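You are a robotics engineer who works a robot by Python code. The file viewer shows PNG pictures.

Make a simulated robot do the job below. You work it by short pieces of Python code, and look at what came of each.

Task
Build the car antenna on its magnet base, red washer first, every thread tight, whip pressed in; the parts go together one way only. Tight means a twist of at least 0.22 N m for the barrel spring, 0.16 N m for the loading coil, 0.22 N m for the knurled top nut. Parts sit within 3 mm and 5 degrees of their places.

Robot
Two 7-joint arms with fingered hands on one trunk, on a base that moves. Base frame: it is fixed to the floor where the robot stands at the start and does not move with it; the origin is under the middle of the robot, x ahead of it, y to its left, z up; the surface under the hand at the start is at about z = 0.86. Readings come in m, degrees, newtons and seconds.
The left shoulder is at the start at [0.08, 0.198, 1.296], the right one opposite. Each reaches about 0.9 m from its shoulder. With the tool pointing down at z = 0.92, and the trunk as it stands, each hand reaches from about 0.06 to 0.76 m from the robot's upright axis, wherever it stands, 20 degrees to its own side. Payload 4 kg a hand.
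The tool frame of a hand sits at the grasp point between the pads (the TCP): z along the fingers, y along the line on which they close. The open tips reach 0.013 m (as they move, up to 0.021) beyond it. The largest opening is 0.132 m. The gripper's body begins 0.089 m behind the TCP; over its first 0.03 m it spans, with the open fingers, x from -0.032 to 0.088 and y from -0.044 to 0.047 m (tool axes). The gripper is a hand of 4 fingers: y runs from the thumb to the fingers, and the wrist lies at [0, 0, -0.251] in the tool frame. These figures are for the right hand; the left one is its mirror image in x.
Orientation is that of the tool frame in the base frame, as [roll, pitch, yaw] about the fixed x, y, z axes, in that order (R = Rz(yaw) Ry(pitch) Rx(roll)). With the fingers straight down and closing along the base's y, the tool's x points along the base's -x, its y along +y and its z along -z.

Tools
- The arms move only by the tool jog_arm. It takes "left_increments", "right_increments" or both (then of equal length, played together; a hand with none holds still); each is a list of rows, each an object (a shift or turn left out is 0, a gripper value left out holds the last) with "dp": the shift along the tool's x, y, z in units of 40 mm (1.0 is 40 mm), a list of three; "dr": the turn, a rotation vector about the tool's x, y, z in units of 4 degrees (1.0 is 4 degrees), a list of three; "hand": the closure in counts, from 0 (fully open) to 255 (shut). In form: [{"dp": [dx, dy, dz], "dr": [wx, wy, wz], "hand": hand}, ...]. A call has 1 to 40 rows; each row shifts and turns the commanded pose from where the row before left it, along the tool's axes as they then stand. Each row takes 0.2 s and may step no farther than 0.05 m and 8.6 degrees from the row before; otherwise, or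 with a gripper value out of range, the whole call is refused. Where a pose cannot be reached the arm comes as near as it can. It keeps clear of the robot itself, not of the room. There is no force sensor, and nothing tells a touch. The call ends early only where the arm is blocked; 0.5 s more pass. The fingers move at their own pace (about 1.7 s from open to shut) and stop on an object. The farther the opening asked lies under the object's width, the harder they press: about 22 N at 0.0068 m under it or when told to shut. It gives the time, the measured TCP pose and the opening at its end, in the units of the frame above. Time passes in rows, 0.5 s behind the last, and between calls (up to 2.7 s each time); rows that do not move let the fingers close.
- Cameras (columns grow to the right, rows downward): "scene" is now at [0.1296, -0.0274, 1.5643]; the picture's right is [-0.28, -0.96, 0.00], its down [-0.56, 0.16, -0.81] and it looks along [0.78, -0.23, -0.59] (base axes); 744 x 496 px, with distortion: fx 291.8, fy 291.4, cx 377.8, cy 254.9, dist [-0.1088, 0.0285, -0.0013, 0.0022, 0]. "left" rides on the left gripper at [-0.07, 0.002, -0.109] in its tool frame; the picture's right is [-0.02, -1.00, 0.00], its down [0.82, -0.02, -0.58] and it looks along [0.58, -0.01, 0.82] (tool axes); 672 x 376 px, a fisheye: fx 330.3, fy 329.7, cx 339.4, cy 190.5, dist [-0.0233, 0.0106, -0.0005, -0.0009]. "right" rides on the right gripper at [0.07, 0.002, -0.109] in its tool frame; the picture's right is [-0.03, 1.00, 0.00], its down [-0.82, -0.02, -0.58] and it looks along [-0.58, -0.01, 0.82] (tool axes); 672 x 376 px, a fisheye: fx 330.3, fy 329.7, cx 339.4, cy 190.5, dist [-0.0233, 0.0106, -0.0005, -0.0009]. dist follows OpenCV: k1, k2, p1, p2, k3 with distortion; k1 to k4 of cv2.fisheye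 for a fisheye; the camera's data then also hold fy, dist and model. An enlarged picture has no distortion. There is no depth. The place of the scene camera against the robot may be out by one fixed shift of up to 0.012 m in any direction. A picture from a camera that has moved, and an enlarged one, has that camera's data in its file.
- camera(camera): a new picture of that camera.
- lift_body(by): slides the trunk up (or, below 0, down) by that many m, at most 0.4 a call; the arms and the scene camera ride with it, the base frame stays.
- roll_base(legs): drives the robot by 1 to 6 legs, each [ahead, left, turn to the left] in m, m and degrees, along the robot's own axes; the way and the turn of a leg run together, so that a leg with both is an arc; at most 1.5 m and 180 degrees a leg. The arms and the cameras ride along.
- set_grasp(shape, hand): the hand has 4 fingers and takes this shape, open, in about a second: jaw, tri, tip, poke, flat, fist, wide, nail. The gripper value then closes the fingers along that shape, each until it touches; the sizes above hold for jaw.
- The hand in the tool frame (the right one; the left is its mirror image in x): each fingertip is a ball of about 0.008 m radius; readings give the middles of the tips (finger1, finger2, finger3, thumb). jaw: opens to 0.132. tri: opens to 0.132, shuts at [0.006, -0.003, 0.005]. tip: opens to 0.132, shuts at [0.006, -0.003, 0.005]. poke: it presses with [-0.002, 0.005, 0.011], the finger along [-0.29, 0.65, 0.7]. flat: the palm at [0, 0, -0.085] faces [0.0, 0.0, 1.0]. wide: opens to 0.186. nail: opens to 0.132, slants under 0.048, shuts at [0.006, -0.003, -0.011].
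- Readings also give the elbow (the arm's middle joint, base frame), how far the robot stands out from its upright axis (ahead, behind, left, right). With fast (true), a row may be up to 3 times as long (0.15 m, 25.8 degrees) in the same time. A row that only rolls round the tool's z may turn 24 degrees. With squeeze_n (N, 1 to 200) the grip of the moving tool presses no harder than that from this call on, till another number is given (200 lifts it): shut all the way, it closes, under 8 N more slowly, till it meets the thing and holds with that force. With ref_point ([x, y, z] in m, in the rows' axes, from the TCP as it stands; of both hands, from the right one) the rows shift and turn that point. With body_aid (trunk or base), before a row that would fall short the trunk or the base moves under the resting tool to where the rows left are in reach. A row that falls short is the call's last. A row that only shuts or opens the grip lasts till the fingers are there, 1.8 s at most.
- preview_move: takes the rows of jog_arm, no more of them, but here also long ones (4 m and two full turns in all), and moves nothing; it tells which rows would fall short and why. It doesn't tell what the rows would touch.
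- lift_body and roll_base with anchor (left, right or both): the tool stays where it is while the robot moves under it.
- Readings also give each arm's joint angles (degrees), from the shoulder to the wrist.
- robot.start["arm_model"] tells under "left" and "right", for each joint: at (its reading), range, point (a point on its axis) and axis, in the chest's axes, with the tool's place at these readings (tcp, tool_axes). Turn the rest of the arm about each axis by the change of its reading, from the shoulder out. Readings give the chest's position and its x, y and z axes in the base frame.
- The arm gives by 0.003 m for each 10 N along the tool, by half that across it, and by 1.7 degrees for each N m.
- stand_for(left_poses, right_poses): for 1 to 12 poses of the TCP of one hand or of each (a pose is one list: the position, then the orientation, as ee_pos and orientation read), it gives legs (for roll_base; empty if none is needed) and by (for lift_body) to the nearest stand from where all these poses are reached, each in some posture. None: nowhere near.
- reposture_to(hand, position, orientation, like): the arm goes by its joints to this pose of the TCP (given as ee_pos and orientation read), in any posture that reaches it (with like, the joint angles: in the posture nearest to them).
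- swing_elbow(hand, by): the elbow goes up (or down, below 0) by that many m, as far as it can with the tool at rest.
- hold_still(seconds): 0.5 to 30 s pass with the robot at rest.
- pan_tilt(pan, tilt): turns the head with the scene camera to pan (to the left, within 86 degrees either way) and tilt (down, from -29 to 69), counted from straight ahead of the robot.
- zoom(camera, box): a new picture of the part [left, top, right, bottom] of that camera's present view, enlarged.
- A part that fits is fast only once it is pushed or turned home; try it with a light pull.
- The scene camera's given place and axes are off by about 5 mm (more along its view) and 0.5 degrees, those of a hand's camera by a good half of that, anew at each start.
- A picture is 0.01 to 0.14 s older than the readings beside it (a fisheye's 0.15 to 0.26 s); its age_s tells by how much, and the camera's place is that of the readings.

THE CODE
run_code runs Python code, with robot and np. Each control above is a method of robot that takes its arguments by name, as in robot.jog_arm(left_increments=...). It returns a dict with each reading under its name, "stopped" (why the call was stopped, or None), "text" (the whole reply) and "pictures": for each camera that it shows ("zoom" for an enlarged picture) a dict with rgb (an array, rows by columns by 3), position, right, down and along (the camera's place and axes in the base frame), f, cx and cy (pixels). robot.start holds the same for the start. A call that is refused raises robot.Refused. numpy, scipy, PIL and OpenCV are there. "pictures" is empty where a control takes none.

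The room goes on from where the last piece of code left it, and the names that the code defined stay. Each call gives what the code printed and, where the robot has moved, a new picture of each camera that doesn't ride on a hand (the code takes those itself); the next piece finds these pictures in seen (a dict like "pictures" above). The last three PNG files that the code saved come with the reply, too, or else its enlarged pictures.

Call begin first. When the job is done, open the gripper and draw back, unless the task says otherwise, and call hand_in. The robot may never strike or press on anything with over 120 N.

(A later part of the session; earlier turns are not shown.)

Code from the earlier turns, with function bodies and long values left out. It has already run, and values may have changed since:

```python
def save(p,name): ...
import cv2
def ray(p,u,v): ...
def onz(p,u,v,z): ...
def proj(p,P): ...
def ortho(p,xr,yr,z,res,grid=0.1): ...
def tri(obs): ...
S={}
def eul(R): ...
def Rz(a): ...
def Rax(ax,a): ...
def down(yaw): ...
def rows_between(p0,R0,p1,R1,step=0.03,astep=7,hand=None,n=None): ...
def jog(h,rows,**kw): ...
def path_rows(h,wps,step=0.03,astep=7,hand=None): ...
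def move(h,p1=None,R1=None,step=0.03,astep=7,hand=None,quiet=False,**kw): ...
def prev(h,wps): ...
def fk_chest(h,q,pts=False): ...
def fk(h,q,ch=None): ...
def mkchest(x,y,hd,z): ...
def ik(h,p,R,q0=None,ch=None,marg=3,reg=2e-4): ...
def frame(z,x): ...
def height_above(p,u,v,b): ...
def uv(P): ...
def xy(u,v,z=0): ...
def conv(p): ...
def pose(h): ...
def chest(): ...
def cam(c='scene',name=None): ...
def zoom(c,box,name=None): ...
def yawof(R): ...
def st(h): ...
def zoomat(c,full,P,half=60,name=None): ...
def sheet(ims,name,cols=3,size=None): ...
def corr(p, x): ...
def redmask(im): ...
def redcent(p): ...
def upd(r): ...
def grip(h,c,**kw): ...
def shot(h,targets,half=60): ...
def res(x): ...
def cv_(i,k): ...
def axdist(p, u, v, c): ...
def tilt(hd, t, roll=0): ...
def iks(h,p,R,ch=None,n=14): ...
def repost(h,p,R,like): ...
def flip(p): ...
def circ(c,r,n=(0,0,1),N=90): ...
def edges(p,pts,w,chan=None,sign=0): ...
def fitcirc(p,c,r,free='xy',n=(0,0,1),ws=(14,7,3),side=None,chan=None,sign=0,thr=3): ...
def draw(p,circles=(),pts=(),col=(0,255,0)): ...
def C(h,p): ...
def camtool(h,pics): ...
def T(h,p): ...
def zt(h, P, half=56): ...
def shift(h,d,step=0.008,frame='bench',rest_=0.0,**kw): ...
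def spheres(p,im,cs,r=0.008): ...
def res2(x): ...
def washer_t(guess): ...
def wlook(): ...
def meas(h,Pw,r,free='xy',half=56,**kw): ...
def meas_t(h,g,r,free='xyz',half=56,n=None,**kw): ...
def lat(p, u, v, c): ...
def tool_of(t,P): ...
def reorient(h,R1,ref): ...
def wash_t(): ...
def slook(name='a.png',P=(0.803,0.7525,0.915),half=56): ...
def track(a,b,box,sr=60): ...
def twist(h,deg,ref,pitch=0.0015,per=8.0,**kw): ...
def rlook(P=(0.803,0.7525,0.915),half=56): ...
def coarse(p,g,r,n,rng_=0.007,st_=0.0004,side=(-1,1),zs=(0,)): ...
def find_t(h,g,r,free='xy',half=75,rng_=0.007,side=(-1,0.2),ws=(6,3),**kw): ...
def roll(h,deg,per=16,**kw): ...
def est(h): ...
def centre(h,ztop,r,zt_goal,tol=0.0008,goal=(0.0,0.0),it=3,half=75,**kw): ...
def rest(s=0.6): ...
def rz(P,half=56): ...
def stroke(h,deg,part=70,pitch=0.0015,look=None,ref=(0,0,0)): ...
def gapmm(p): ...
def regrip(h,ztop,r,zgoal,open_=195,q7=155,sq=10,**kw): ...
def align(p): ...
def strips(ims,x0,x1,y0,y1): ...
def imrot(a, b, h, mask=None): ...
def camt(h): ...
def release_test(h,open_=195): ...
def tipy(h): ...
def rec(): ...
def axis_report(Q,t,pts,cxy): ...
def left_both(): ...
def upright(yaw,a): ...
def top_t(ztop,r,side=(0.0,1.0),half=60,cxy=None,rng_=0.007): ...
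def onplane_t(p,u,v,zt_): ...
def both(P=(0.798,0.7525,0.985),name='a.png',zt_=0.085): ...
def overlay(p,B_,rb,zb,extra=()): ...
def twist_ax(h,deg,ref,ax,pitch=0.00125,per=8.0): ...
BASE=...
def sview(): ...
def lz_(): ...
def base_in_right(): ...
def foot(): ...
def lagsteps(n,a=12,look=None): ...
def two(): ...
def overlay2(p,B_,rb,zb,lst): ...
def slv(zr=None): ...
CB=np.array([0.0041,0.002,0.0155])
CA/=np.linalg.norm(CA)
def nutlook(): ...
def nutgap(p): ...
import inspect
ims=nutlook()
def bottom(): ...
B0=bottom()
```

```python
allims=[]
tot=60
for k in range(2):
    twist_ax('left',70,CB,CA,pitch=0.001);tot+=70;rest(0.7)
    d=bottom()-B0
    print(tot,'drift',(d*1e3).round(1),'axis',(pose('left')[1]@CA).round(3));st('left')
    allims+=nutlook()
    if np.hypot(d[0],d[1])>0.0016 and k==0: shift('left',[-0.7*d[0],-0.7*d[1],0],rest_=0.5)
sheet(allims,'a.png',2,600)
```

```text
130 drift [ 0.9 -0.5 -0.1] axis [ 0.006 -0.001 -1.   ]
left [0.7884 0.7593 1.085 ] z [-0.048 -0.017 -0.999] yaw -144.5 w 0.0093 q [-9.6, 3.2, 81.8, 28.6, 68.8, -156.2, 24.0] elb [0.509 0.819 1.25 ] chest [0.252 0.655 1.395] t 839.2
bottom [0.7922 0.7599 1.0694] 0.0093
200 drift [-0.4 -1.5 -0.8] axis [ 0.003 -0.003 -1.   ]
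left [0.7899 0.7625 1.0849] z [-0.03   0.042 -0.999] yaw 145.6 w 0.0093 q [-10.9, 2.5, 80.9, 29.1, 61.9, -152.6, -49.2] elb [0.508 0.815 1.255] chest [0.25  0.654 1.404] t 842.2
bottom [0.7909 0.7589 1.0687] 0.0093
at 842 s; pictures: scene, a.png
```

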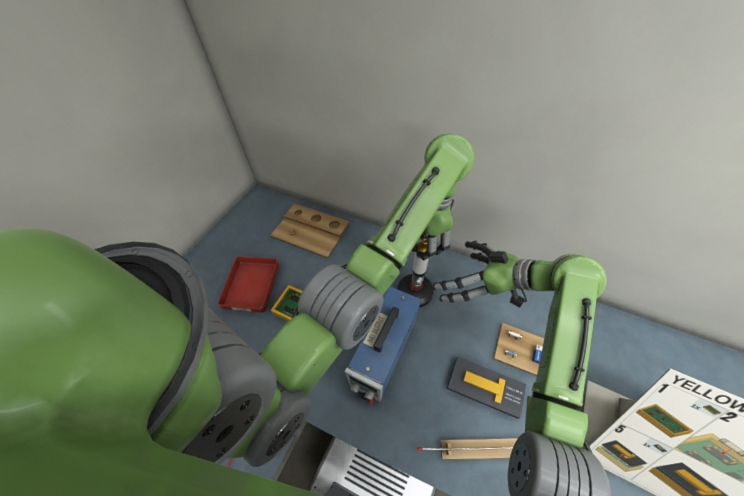

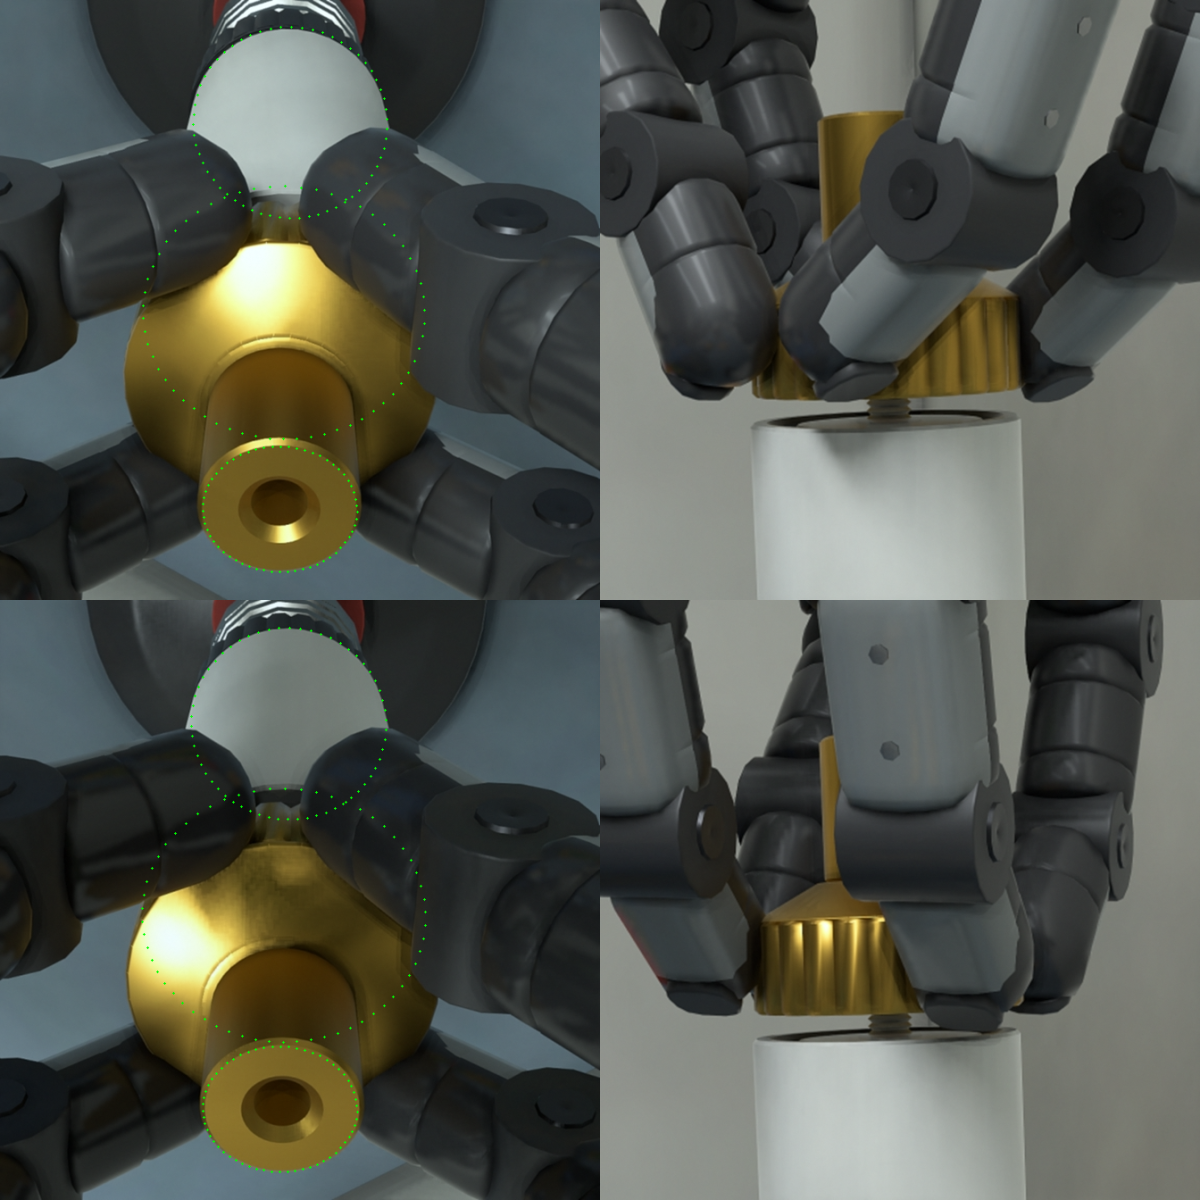

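```python
shift('left',[0.0003,0.001,0],rest_=0.5)
twist_ax('left',60,CB,CA,pitch=0.001);tot+=60;rest(0.7)
d=bottom()-B0
print(tot,'drift',(d*1e3).round(1),'axis',(pose('left')[1]@CA).round(3));st('left')
ims=nutlook()
sheet(ims,'a.png',2,700)
```

```text
260 drift [ 0.3 -1.2 -0.3] axis [ 0.    -0.008 -1.   ]
left [0.7931 0.7619 1.0839] z [ 0.023  0.044 -0.999] yaw 85.6 w 0.0094 q [-11.2, -0.1, 79.3, 34.6, 57.4, -148.3, -113.0] elb [0.493 0.815 1.243] chest [0.25  0.653 1.411] t 846.2
bottom [0.7916 0.7591 1.0692] 0.0094
at 846 s; pictures: scene, a.png
```

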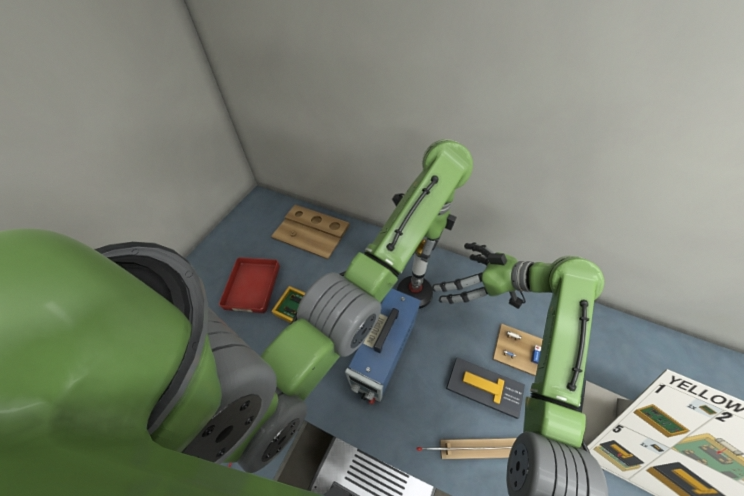

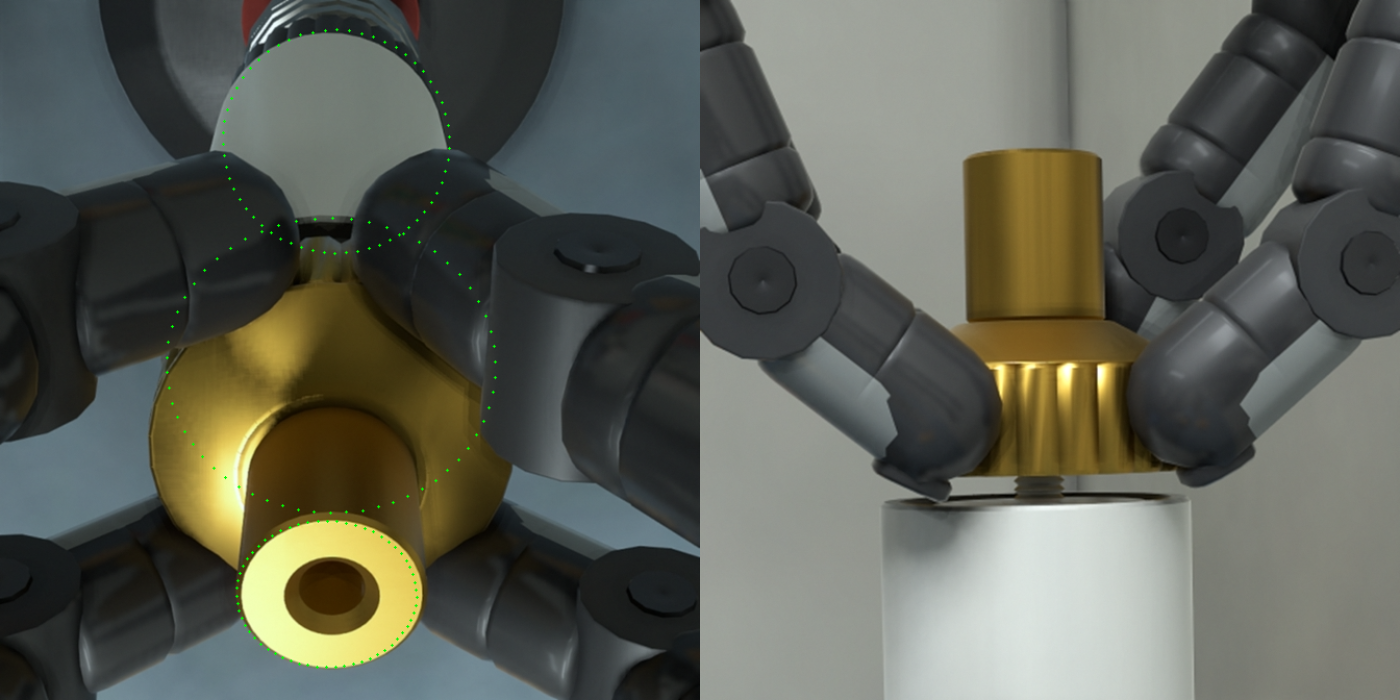

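```python
print(nutgap(ims[1]))
grip('left',184);rest(0.8);st('left')
ims=nutlook();print(nutgap(ims[1]))
sheet(ims,'a.png',2,700)
```

```text
(np.int64(143), np.int64(486), np.float64(41.33))
left [0.7936 0.7657 1.0838] z [ 0.026  0.049 -0.998] yaw 85.8 w 0.0371 q [-11.1, -0.1, 79.1, 34.7, 57.1, -148.2, -112.9] elb [0.498 0.816 1.247] chest [0.25  0.654 1.411] t 848.8
bottom [0.7923 0.7622 1.0681] 0.0371
(np.int64(146), np.int64(498), np.float64(42.41))
at 849 s; pictures: scene, a.png
```

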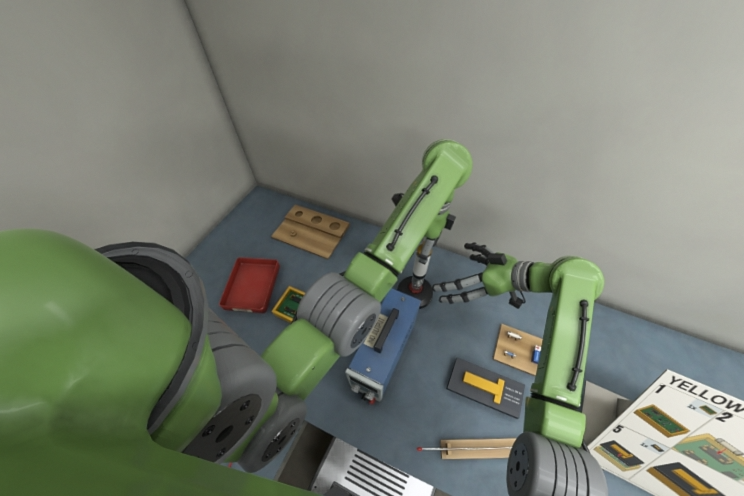

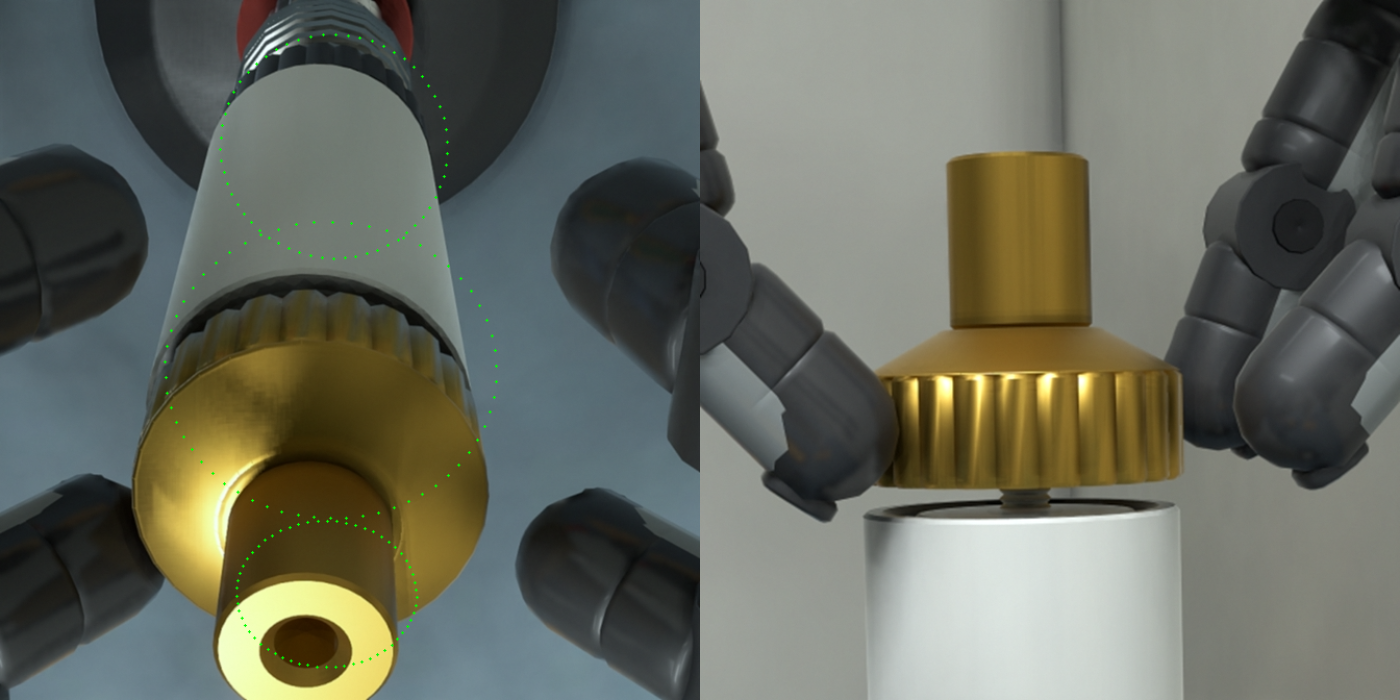

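```python
grip('left',160);rest(0.5)
reorient('left',down(yawof(pose('left')[1])),(0.004,0.002,0));rest(0.6)
shift('left',[0,0,0.003],rest_=0.7)
st('left')
zz=est('left')[2]-1.1053;print(zz)
c,rr,q,im,p=find_t('left',(0.003,0.001,zz),0.0075,'xyr',half=75)
print(c,rr,q,est('left')+pose('left')[1]@c)
z2=rz((BASE[0],BASE[1],1.085),56);print(nutgap(z2))
f=cam('right')
sheet([im,z2],'a.png',2,700)
sheet([flip(f)],'b.png',1,700)
```

```text
left [0.793  0.7644 1.0861] z [ 0.002  0.002 -1.   ] yaw 86.0 w 0.0488 q [-9.7, 0.6, 80.3, 32.3, 60.5, -148.7, -112.7] elb [0.5   0.818 1.254] chest [0.251 0.654 1.411] t 852.5
-0.018902535677532972
[ 0.00908783  0.00296601 -0.01890254] 0.007567443778809219 (51, 51) [0.78996794 0.75575248 1.1052789 ]
(np.int64(146), np.int64(498), np.float64(42.41))
at 853 s; pictures: scene, a.png, b.png
```

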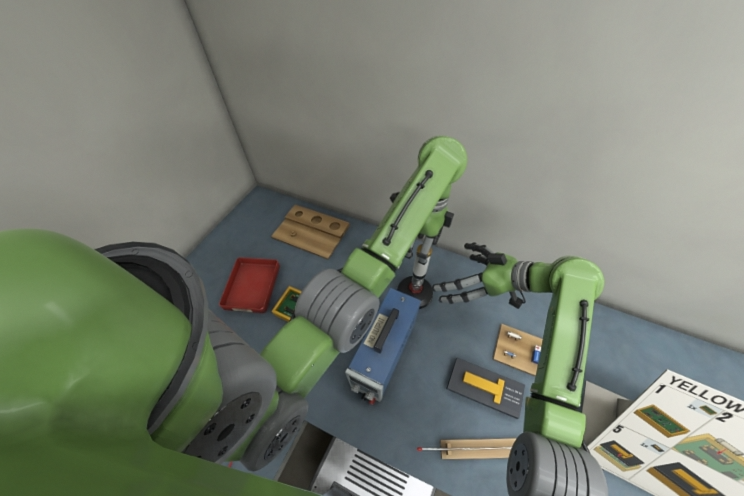

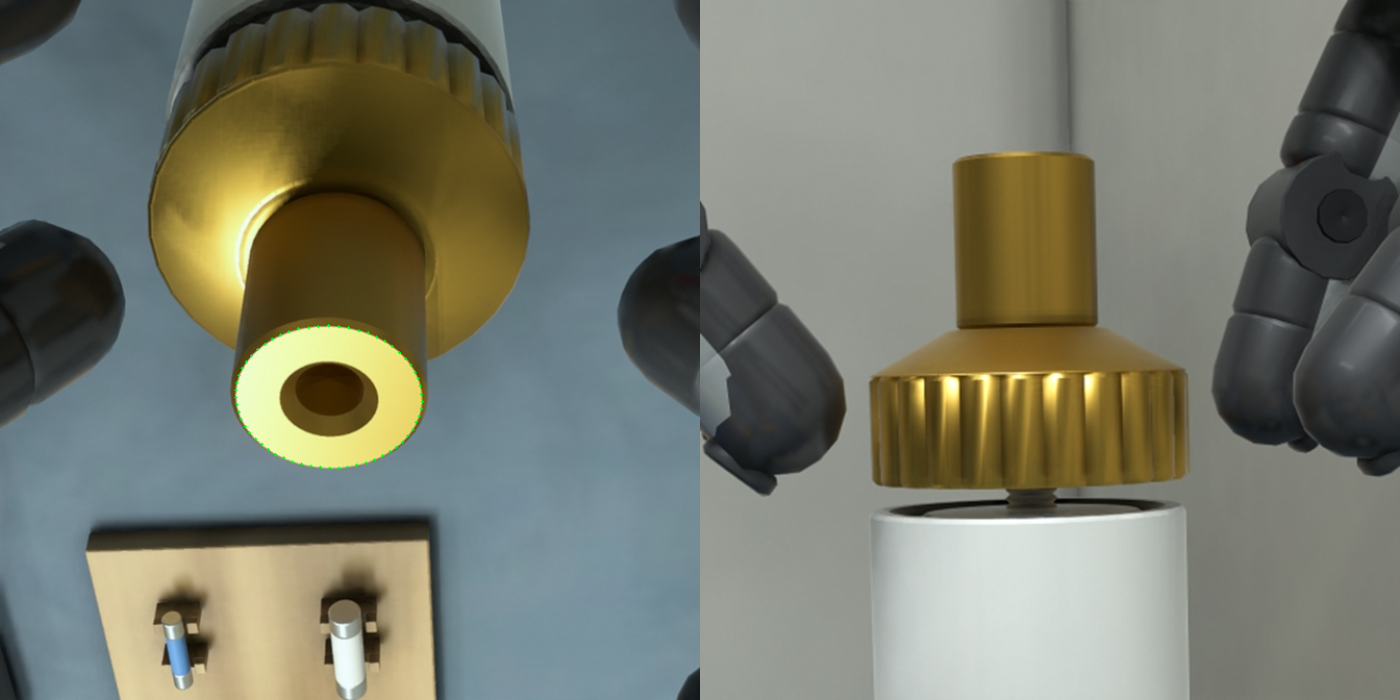

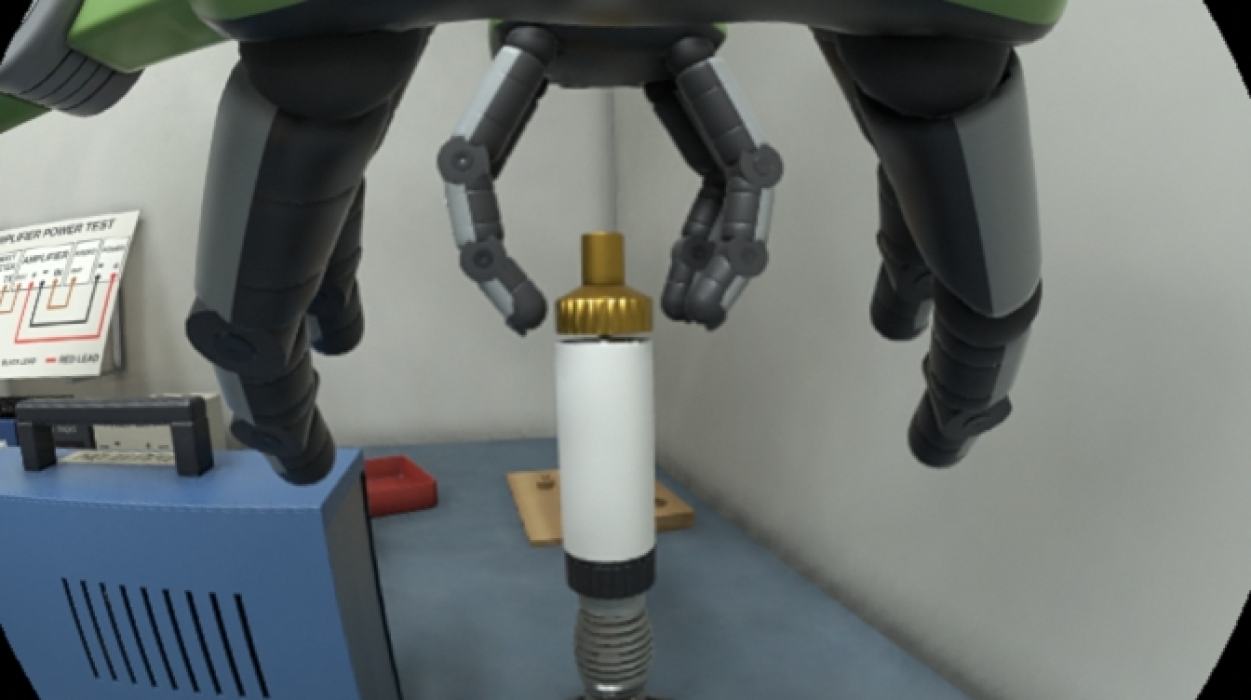

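```python
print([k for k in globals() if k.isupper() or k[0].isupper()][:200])
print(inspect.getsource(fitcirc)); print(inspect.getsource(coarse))
z=zt('left',(0.009,0.003,0.2),75);p=T('left',z)
tR=pose('left')[1];e=est('left');nt=tR.T@np.array([0,0,1.])
def tt(P): return tR.T@(np.array(P)-e)
ax=np.array([0.790,0.7558])
im=draw(p,[(tt([*ax,0.861]),0.045,nt),(tt([*ax,0.9865]),0.0179,nt),(tt([*ax,1.0655]),0.0179,nt)])
z3=rz((ax[0],ax[1],0.9),70)
sheet([im,z3],'a.png',2,700)
```

```text
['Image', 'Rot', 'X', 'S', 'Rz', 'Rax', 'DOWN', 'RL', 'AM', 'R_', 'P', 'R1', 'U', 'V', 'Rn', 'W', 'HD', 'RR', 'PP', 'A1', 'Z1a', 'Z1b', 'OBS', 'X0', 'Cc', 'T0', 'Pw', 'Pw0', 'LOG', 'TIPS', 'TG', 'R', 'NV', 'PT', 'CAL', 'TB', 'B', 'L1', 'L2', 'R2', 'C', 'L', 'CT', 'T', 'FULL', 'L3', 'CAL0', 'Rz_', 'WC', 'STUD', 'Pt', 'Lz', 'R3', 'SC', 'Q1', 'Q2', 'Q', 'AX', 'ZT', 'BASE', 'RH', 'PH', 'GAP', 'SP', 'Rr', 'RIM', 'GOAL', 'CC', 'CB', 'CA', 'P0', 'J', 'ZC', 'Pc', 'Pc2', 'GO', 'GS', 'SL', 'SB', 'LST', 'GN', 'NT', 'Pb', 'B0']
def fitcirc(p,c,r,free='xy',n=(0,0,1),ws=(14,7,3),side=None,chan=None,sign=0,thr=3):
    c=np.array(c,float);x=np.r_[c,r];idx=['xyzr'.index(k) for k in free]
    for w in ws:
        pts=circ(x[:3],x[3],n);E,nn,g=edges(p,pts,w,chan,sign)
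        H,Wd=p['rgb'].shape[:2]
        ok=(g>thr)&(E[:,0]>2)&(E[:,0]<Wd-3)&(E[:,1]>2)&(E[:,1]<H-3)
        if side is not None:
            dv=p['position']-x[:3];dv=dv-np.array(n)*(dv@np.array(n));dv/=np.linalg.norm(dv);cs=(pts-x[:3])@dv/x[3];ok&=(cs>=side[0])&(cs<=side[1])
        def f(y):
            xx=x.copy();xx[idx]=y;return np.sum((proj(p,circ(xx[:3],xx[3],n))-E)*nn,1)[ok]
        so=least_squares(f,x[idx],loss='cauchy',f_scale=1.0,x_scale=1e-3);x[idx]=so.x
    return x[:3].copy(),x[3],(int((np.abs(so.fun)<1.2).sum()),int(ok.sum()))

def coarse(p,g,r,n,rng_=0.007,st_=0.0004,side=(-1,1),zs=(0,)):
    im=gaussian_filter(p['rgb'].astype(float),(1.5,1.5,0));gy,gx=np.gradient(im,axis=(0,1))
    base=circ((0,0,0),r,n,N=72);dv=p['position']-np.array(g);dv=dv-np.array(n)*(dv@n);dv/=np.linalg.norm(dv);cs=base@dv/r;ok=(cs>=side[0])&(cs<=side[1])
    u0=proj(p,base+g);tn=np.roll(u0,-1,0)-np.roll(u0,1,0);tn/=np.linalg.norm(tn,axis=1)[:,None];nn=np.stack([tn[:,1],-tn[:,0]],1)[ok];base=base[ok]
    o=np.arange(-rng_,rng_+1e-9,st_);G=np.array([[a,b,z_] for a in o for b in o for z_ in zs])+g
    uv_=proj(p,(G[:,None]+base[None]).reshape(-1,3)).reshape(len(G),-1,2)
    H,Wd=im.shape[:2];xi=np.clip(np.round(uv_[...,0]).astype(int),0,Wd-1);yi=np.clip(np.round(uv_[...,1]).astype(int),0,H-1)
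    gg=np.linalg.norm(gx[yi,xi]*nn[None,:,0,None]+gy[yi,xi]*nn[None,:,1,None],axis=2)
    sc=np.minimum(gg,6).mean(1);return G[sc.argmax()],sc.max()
at 853 s; pictures: a.png
```

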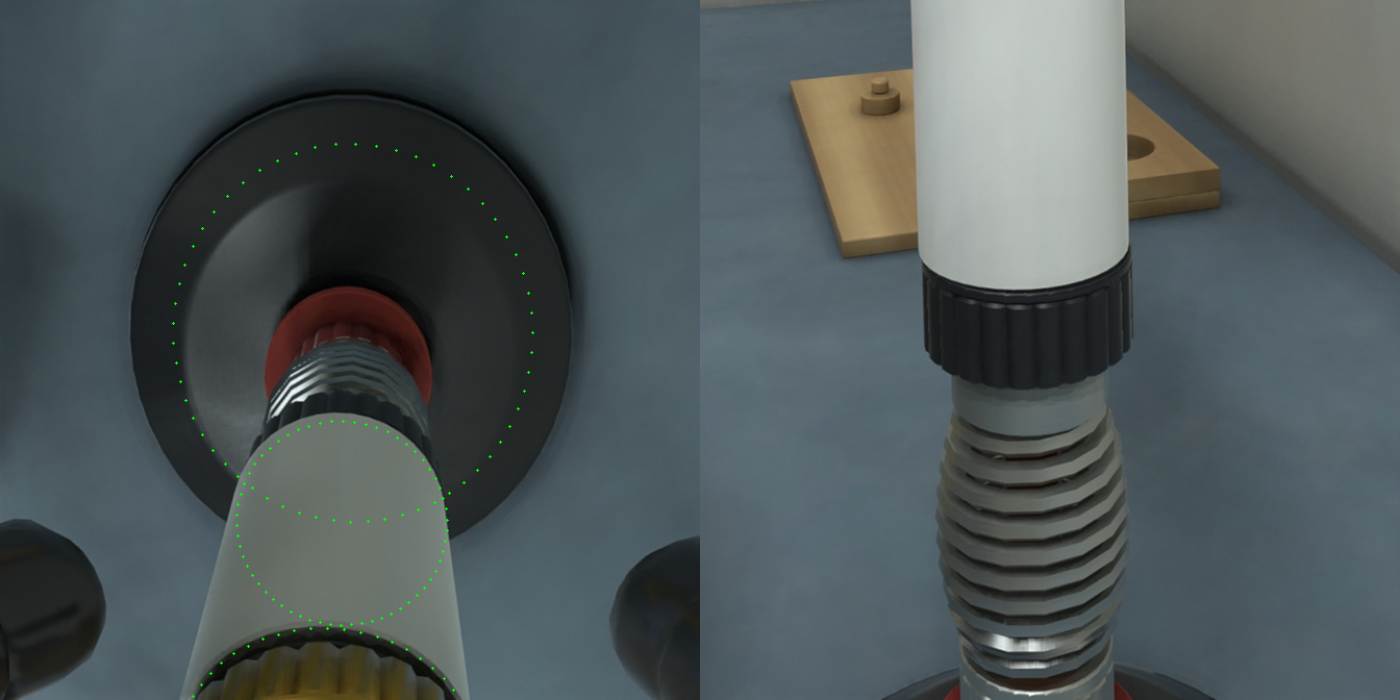

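```python
c,rr,q=fitcirc(p,tt([*ax,0.862]),0.055,'xyr',n=nt,side=(-0.7,1),ws=(14,7,3))
print(e+tR@c,rr,q,BASE)
im=draw(p,[(c,rr,nt)])
sheet([im],'a.png',1,700)
```

```text
[0.78942297 0.75522424 0.86199799] 0.0553909025459122 (50, 67) [0.7925 0.7612 0.86  ]
at 853 s; pictures: a.png
```

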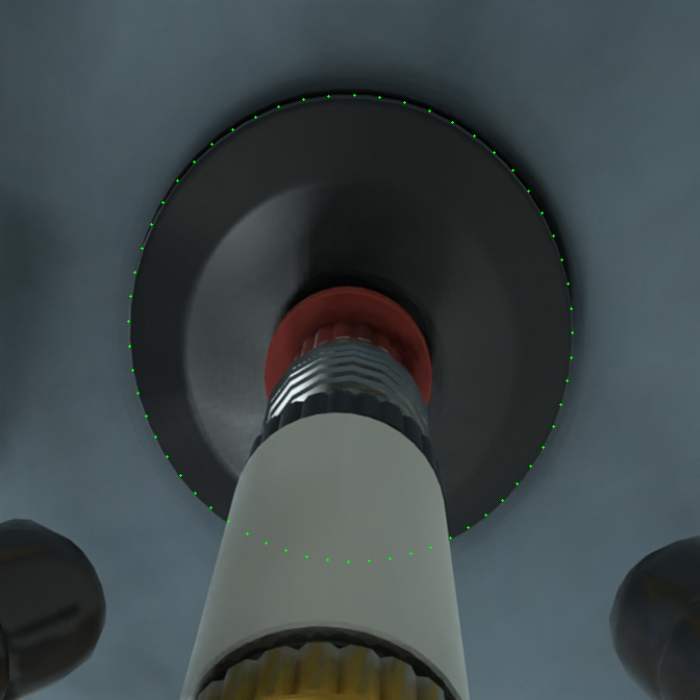

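```python
BASE=np.array([0.7894,0.7555,0.86])
RH=tilt(78,54); dh=Rz(78)@np.array([1.,0,0]); PH=BASE-0.003*dh+[0,0,0.011]-RH@np.array([0.018,0,0.005])
print(PH,RH.round(2))
wps=[(BASE-0.098*dh+[0,0,0.205],tilt(77,52)),(BASE-0.095*dh+[0,0,0.112],RH),(PH-0.05*dh+[0,0,0.045],RH),(PH+[0,0,0.02],RH)]
print(prev('right',wps))
```

```text
[0.79013498 0.7589578  0.88850123] [[-0.12 -0.98  0.17]
 [-0.57  0.21  0.79]
 [-0.81  0.   -0.59]]
every row is in reach
right fingertips at the last pose, as now bent (base frame): [[1.037, 0.169, 0.891], [1.054, 0.183, 0.919], [1.149, 0.07, 0.92], [1.133, 0.056, 0.891]]
{'stopped': None, 'text': 'every row is in reach\nright fingertips at the last pose, as now bent (base frame): [[1.037, 0.169, 0.891], [1.054, 0.183, 0.919], [1.149, 0.07, 0.92], [1.133, 0.056, 0.891]]', 'every row is in reach': '', 'right fingertips at the last pose, as now bent (base frame)': [[1.037, 0.169, 0.891], [1.054, 0.183, 0.919], [1.149, 0.07, 0.92], [1.133, 0.056, 0.891]], 'pictures': {}}
at 853 s; pictures: scene
```

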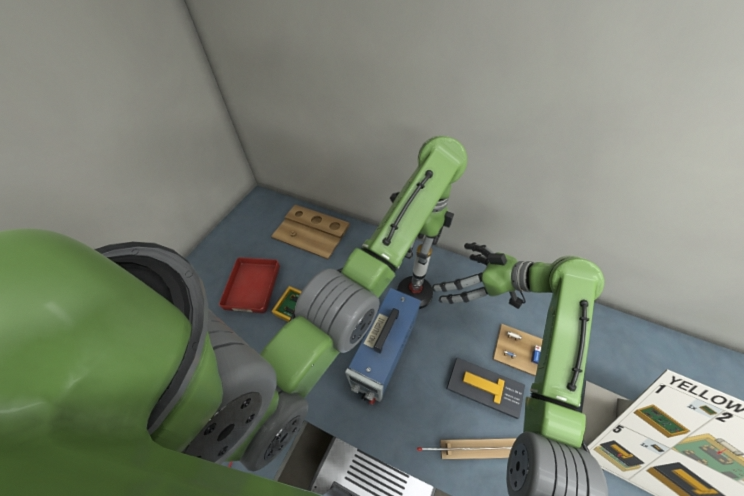

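```python
shift('left',[0.008,0.003,0],frame='tool',rest_=0.5)
jog('right',path_rows('right',wps[:2],0.02,5));rest(0.5);st('right');st('left')
jog('right',path_rows('right',wps[2:],0.015,5));rest(0.7);st('right');st('left')
z=zt('left',(0.001,0.0,0.2),95)
f=cam('right')
sheet([z,flip(f)],'a.png',2,500)
```

```text
right [0.7676 0.664  0.9719] z [ 0.167  0.79  -0.591] yaw 78.1 w 0.1319 q [-2.5, -16.0, 58.9, 48.8, 81.9, -95.9, -141.7] elb [0.417 0.457 1.147] chest [0.25  0.654 1.407] t 856.0
left [0.7907 0.7577 1.0862] z [ 0.     0.002 -1.   ] yaw 86.0 w 0.0488 q [-10.7, 0.1, 81.7, 31.5, 61.0, -149.3, -111.3] elb [0.495 0.813 1.252] chest [0.25  0.654 1.407] t 856.0
right [0.7931 0.7594 0.9082] z [ 0.167  0.79  -0.591] yaw 78.1 w 0.1319 q [-14.9, 0.4, 42.2, 38.6, 75.1, -75.3, -150.7] elb [0.458 0.49  1.14 ] chest [0.251 0.655 1.407] t 859.0
left [0.7908 0.7579 1.0862] z [ 0.002  0.002 -1.   ] yaw 86.0 w 0.0488 q [-10.7, 0.0, 81.8, 31.6, 61.0, -149.3, -111.3] elb [0.495 0.813 1.252] chest [0.251 0.655 1.407] t 859.0
at 859 s; pictures: scene, a.png
```

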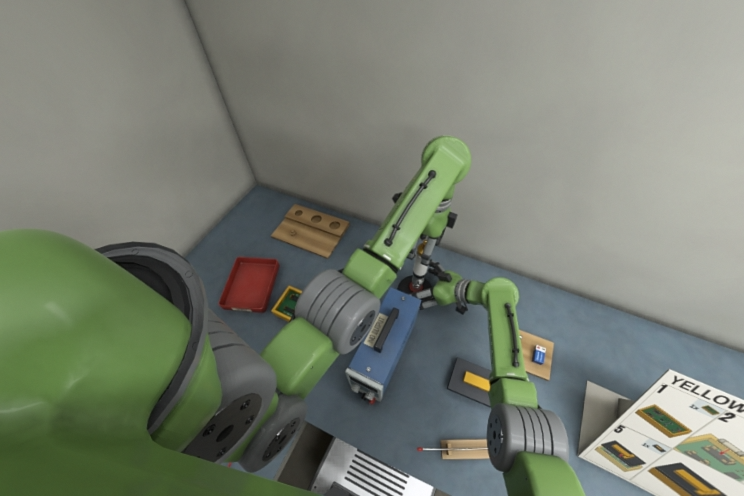

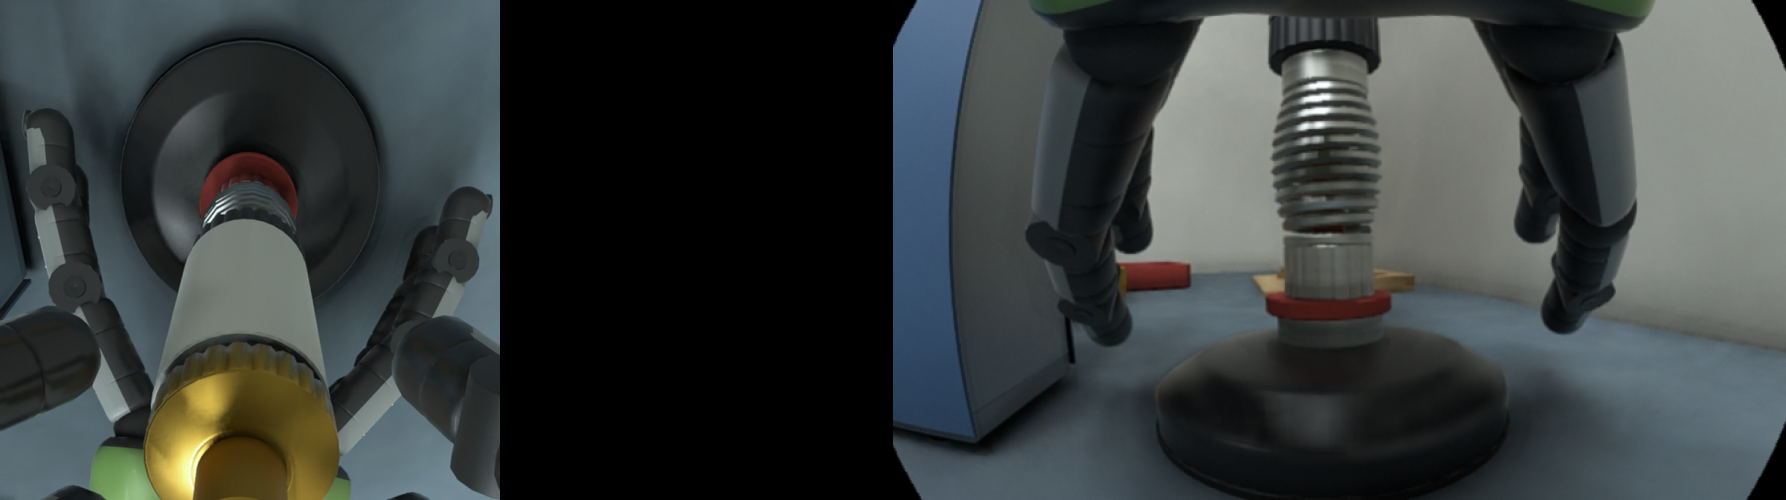

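```python
d=PH+[0,0,0.001]-est('right');print(d)
shift('right',d,step=0.007,rest_=0.6);st('right');print(est('right')-PH)
for c_ in (35,52,72):
    grip('right',c_);rest(0.5);print(S['right_width'],tipy('right'))
st('right')
z=zt('left',(0.001,0.0,0.2),95)
f=cam('right')
sheet([z],'a.png',2,500);sheet([flip(f)],'b.png',1,500)
```

```text
[-0.00337435 -0.00050042 -0.01876211]
right [0.7884 0.7577 0.89  ] z [ 0.168  0.79  -0.589] yaw 78.0 w 0.1319 q [-14.7, 1.4, 39.3, 37.7, 75.7, -73.5, -153.9] elb [0.461 0.488 1.136] chest [0.251 0.655 1.407] t 860.6
[-0.00112508 -0.00169929  0.00118969]
0.1126 [ 65.4  65.  -64.6 -64.9]
0.0954 [ 58.1  52.  -53.8 -59.6]
0.0907 [ 58.5  48.  -50.1 -60.6]
right [0.7888 0.7575 0.8902] z [ 0.169  0.789 -0.591] yaw 78.0 w 0.0907 q [-14.7, 1.4, 39.3, 37.8, 75.7, -73.4, -153.9] elb [0.46  0.49  1.133] chest [0.25  0.654 1.407] t 865.2
at 865 s; pictures: scene, a.png, b.png
```

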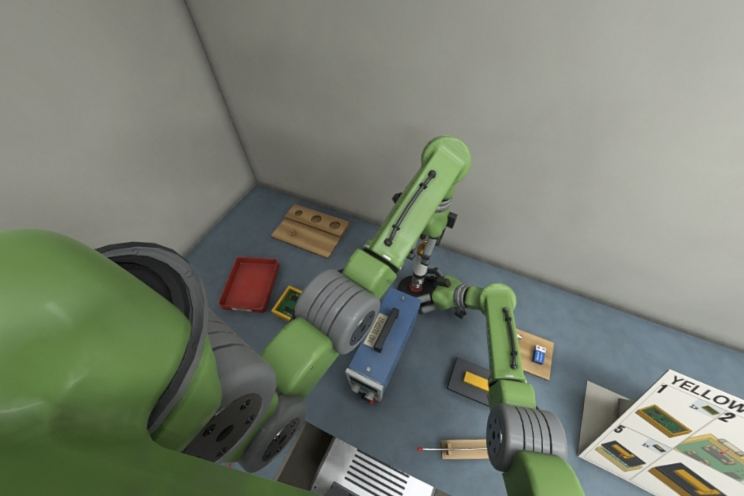

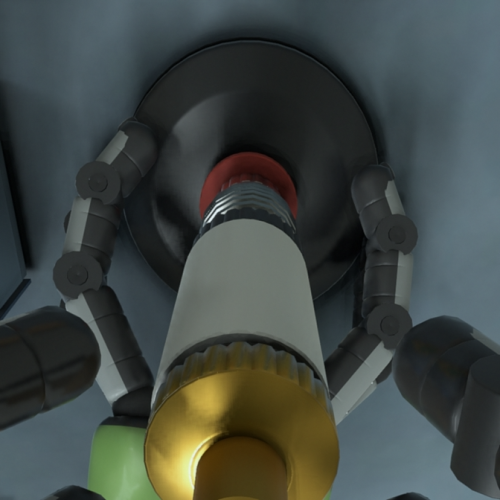

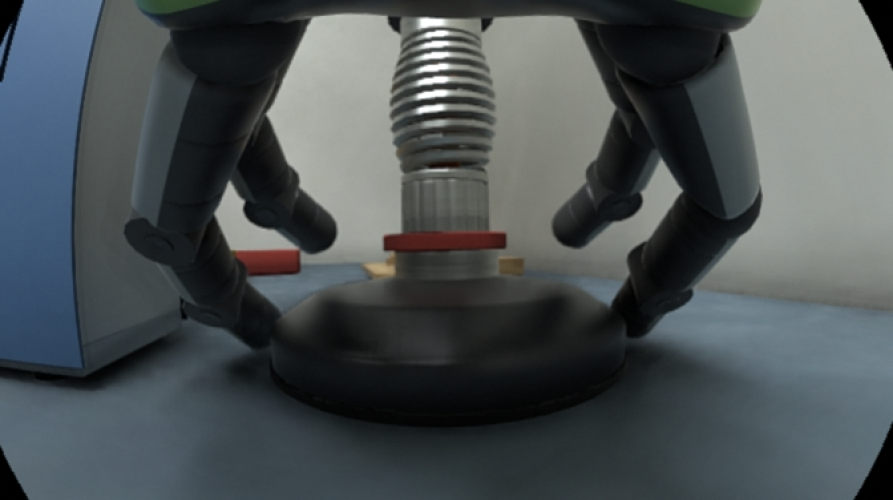

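```python
ZN=1.1053
c,im=regrip('left',ZN,0.0075,-0.024,open_=175,q7=155,sq=10,goal=(0.001,-0.0003),half=75)
print(c)
z=zt('left',(0.001,0,0.0),90)
sheet([im,z],'a.png',2,700)
```

```text
centre [ 0.9 -0.4  5.2] 7.96 (44, 51)
  centre [ 0.5 -0.4  1.3] 8.02 (46, 51)
left [0.7907 0.7574 1.0816] z [ 0.     0.003 -1.   ] yaw -7.7 w 0.0118 q [-10.7, -1.3, 90.0, 20.4, 53.7, -140.0, 147.8] elb [0.49  0.817 1.269] chest [0.252 0.655 1.405] t 875.0
[ 0.00153623 -0.00073751 -0.0227263 ]
at 875 s; pictures: scene, a.png
```

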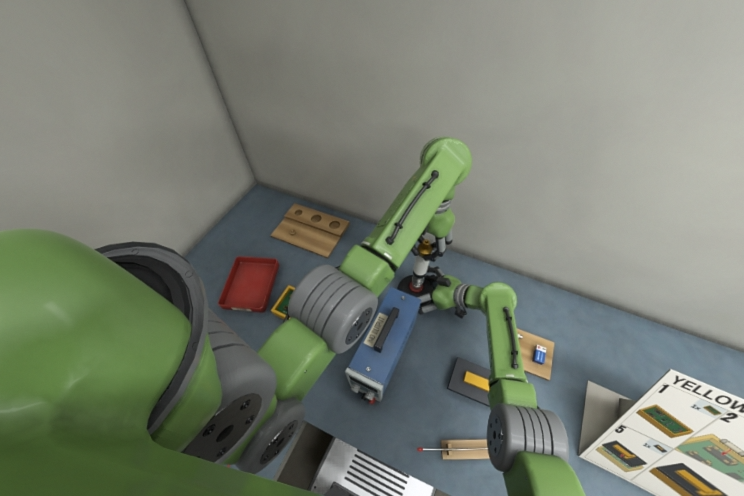

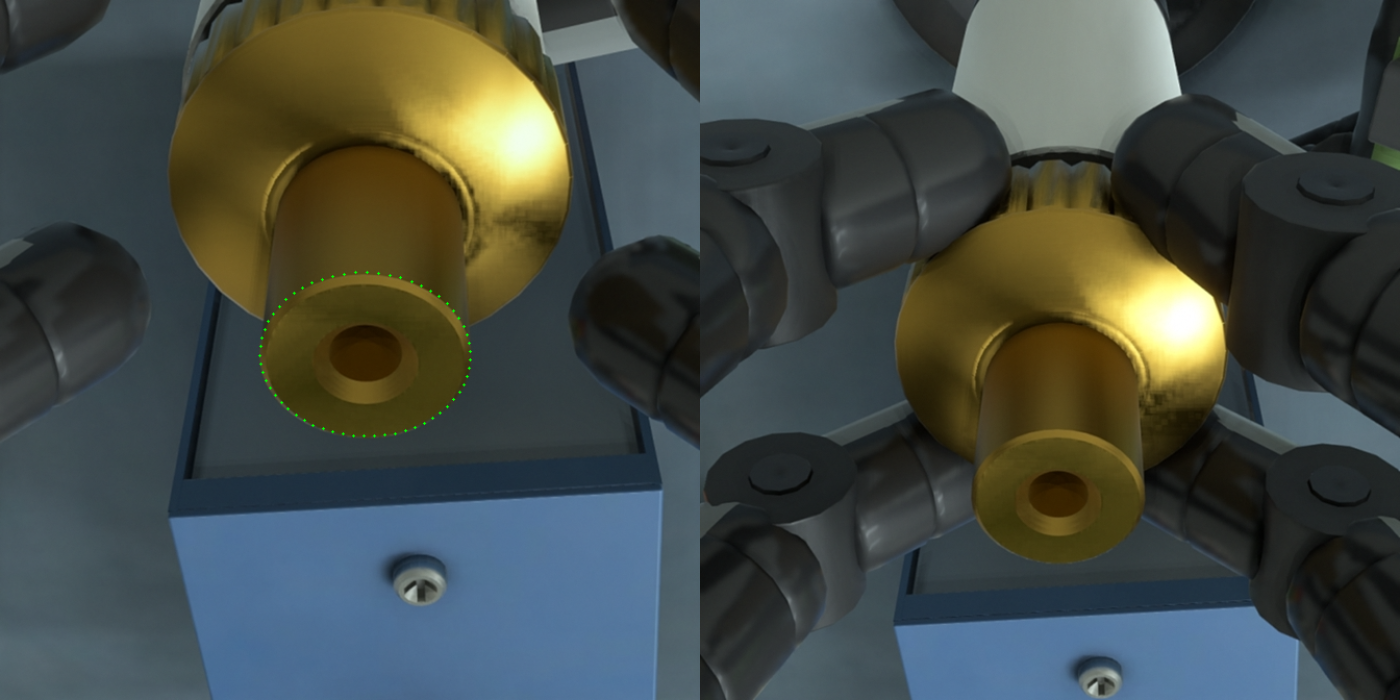

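```python
def look2():
    a=zt('left',(-0.008,0,0.008),45)
    b=rz((BASE[0],BASE[1],0.905),50)
    return np.vstack([cv2.resize(a['rgb'],(360,360),interpolation=cv2.INTER_AREA),cv2.resize(np.ascontiguousarray(b['rgb']),(360,360),interpolation=cv2.INTER_AREA)])
i0=look2()
ims=stroke('left',261,87,0.0011,look2,ref=(0.001,0,0))
sheet([i0]+ims,'a.png',4)
```

```text
87 err [-2.8 -1.2 -0.8] tilt [0.32 0.17] yaw -94.9 q7 67.7 elbow z 1.246 w 0.0118
  174 err [-1.3 -0.4 -0.7] tilt [-0.1  0.1] yaw 178.1 q7 -19.2 elbow z 1.248 w 0.0118
  261 err [-0.9  2.6 -0.6] tilt [0.19 0.3 ] yaw 91.1 q7 -107.2 elbow z 1.246 w 0.0122
at 885 s; pictures: scene, a.png
```

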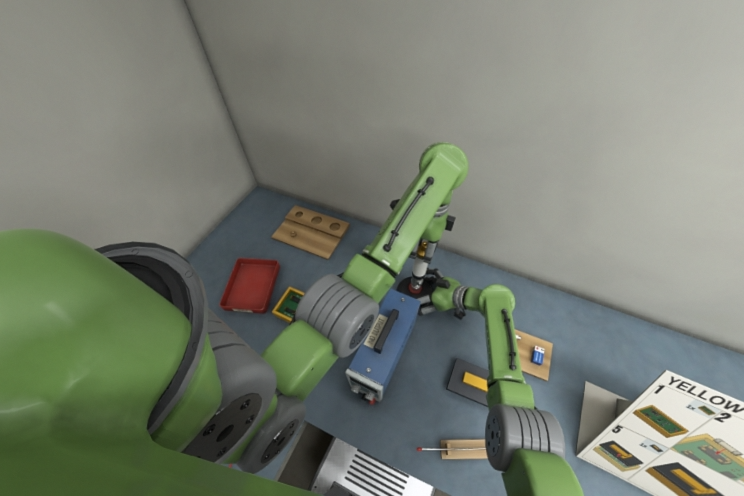

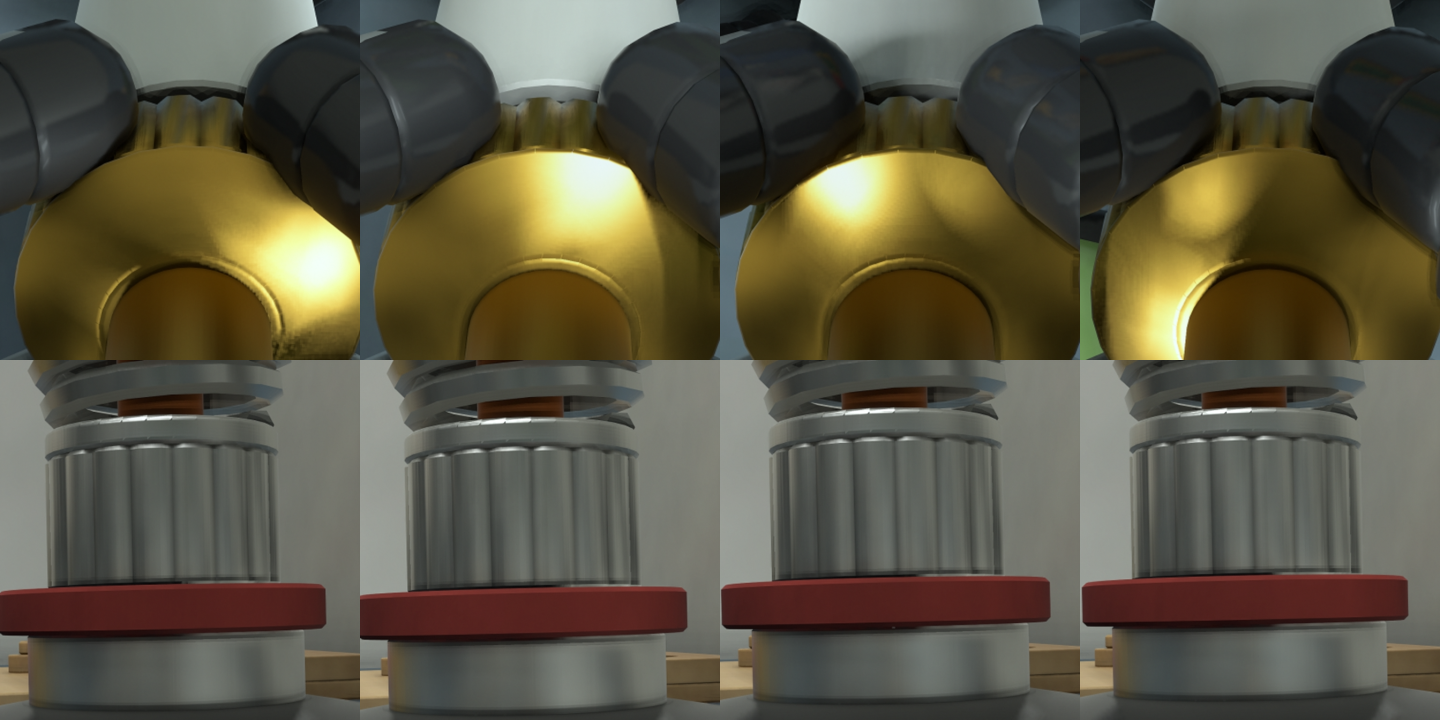

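```python
ZN=1.1045
c,im=regrip('left',ZN,0.0078,-0.024,open_=175,q7=155,sq=10,goal=(0.001,-0.0003),half=75)
print(c)
if c is not None:
    i0=look2()
    ims=stroke('left',260,65,0.0011,look2,ref=(0.001,0,0))
    sheet([i0]+ims,'a.png',5,580)
else: sheet([im],'a.png',1)
```

```text
centre [-0.1  0.3  0.7] 7.9 (47, 51)
left [0.7903 0.7596 1.0809] z [-0.     0.011 -1.   ] yaw -7.0 w 0.0141 q [-10.7, -1.2, 92.2, 16.9, 51.8, -137.9, 146.9] elb [0.492 0.818 1.276] chest [0.251 0.654 1.403] t 894.2
[ 9.36550249e-04 -4.60081356e-05 -2.33329890e-02]
  65 err [-0.1  0.1 -0.1] tilt [0.19 0.38] yaw -72.0 q7 89.9 elbow z 1.247 w 0.0136
  130 err [-1.9 -1.1 -0.3] tilt [0.22 0.35] yaw -136.7 q7 25.4 elbow z 1.247 w 0.0131
  195 err [-0.3  1.4 -0.8] tilt [-0.06  0.13] yaw 158.1 q7 -39.8 elbow z 1.246 w 0.0131
  260 err [0.7 2.5 0.5] tilt [-0.22  0.29] yaw 93.1 q7 -104.3 elbow z 1.246 w 0.0131
at 906 s; pictures: scene, a.png
```

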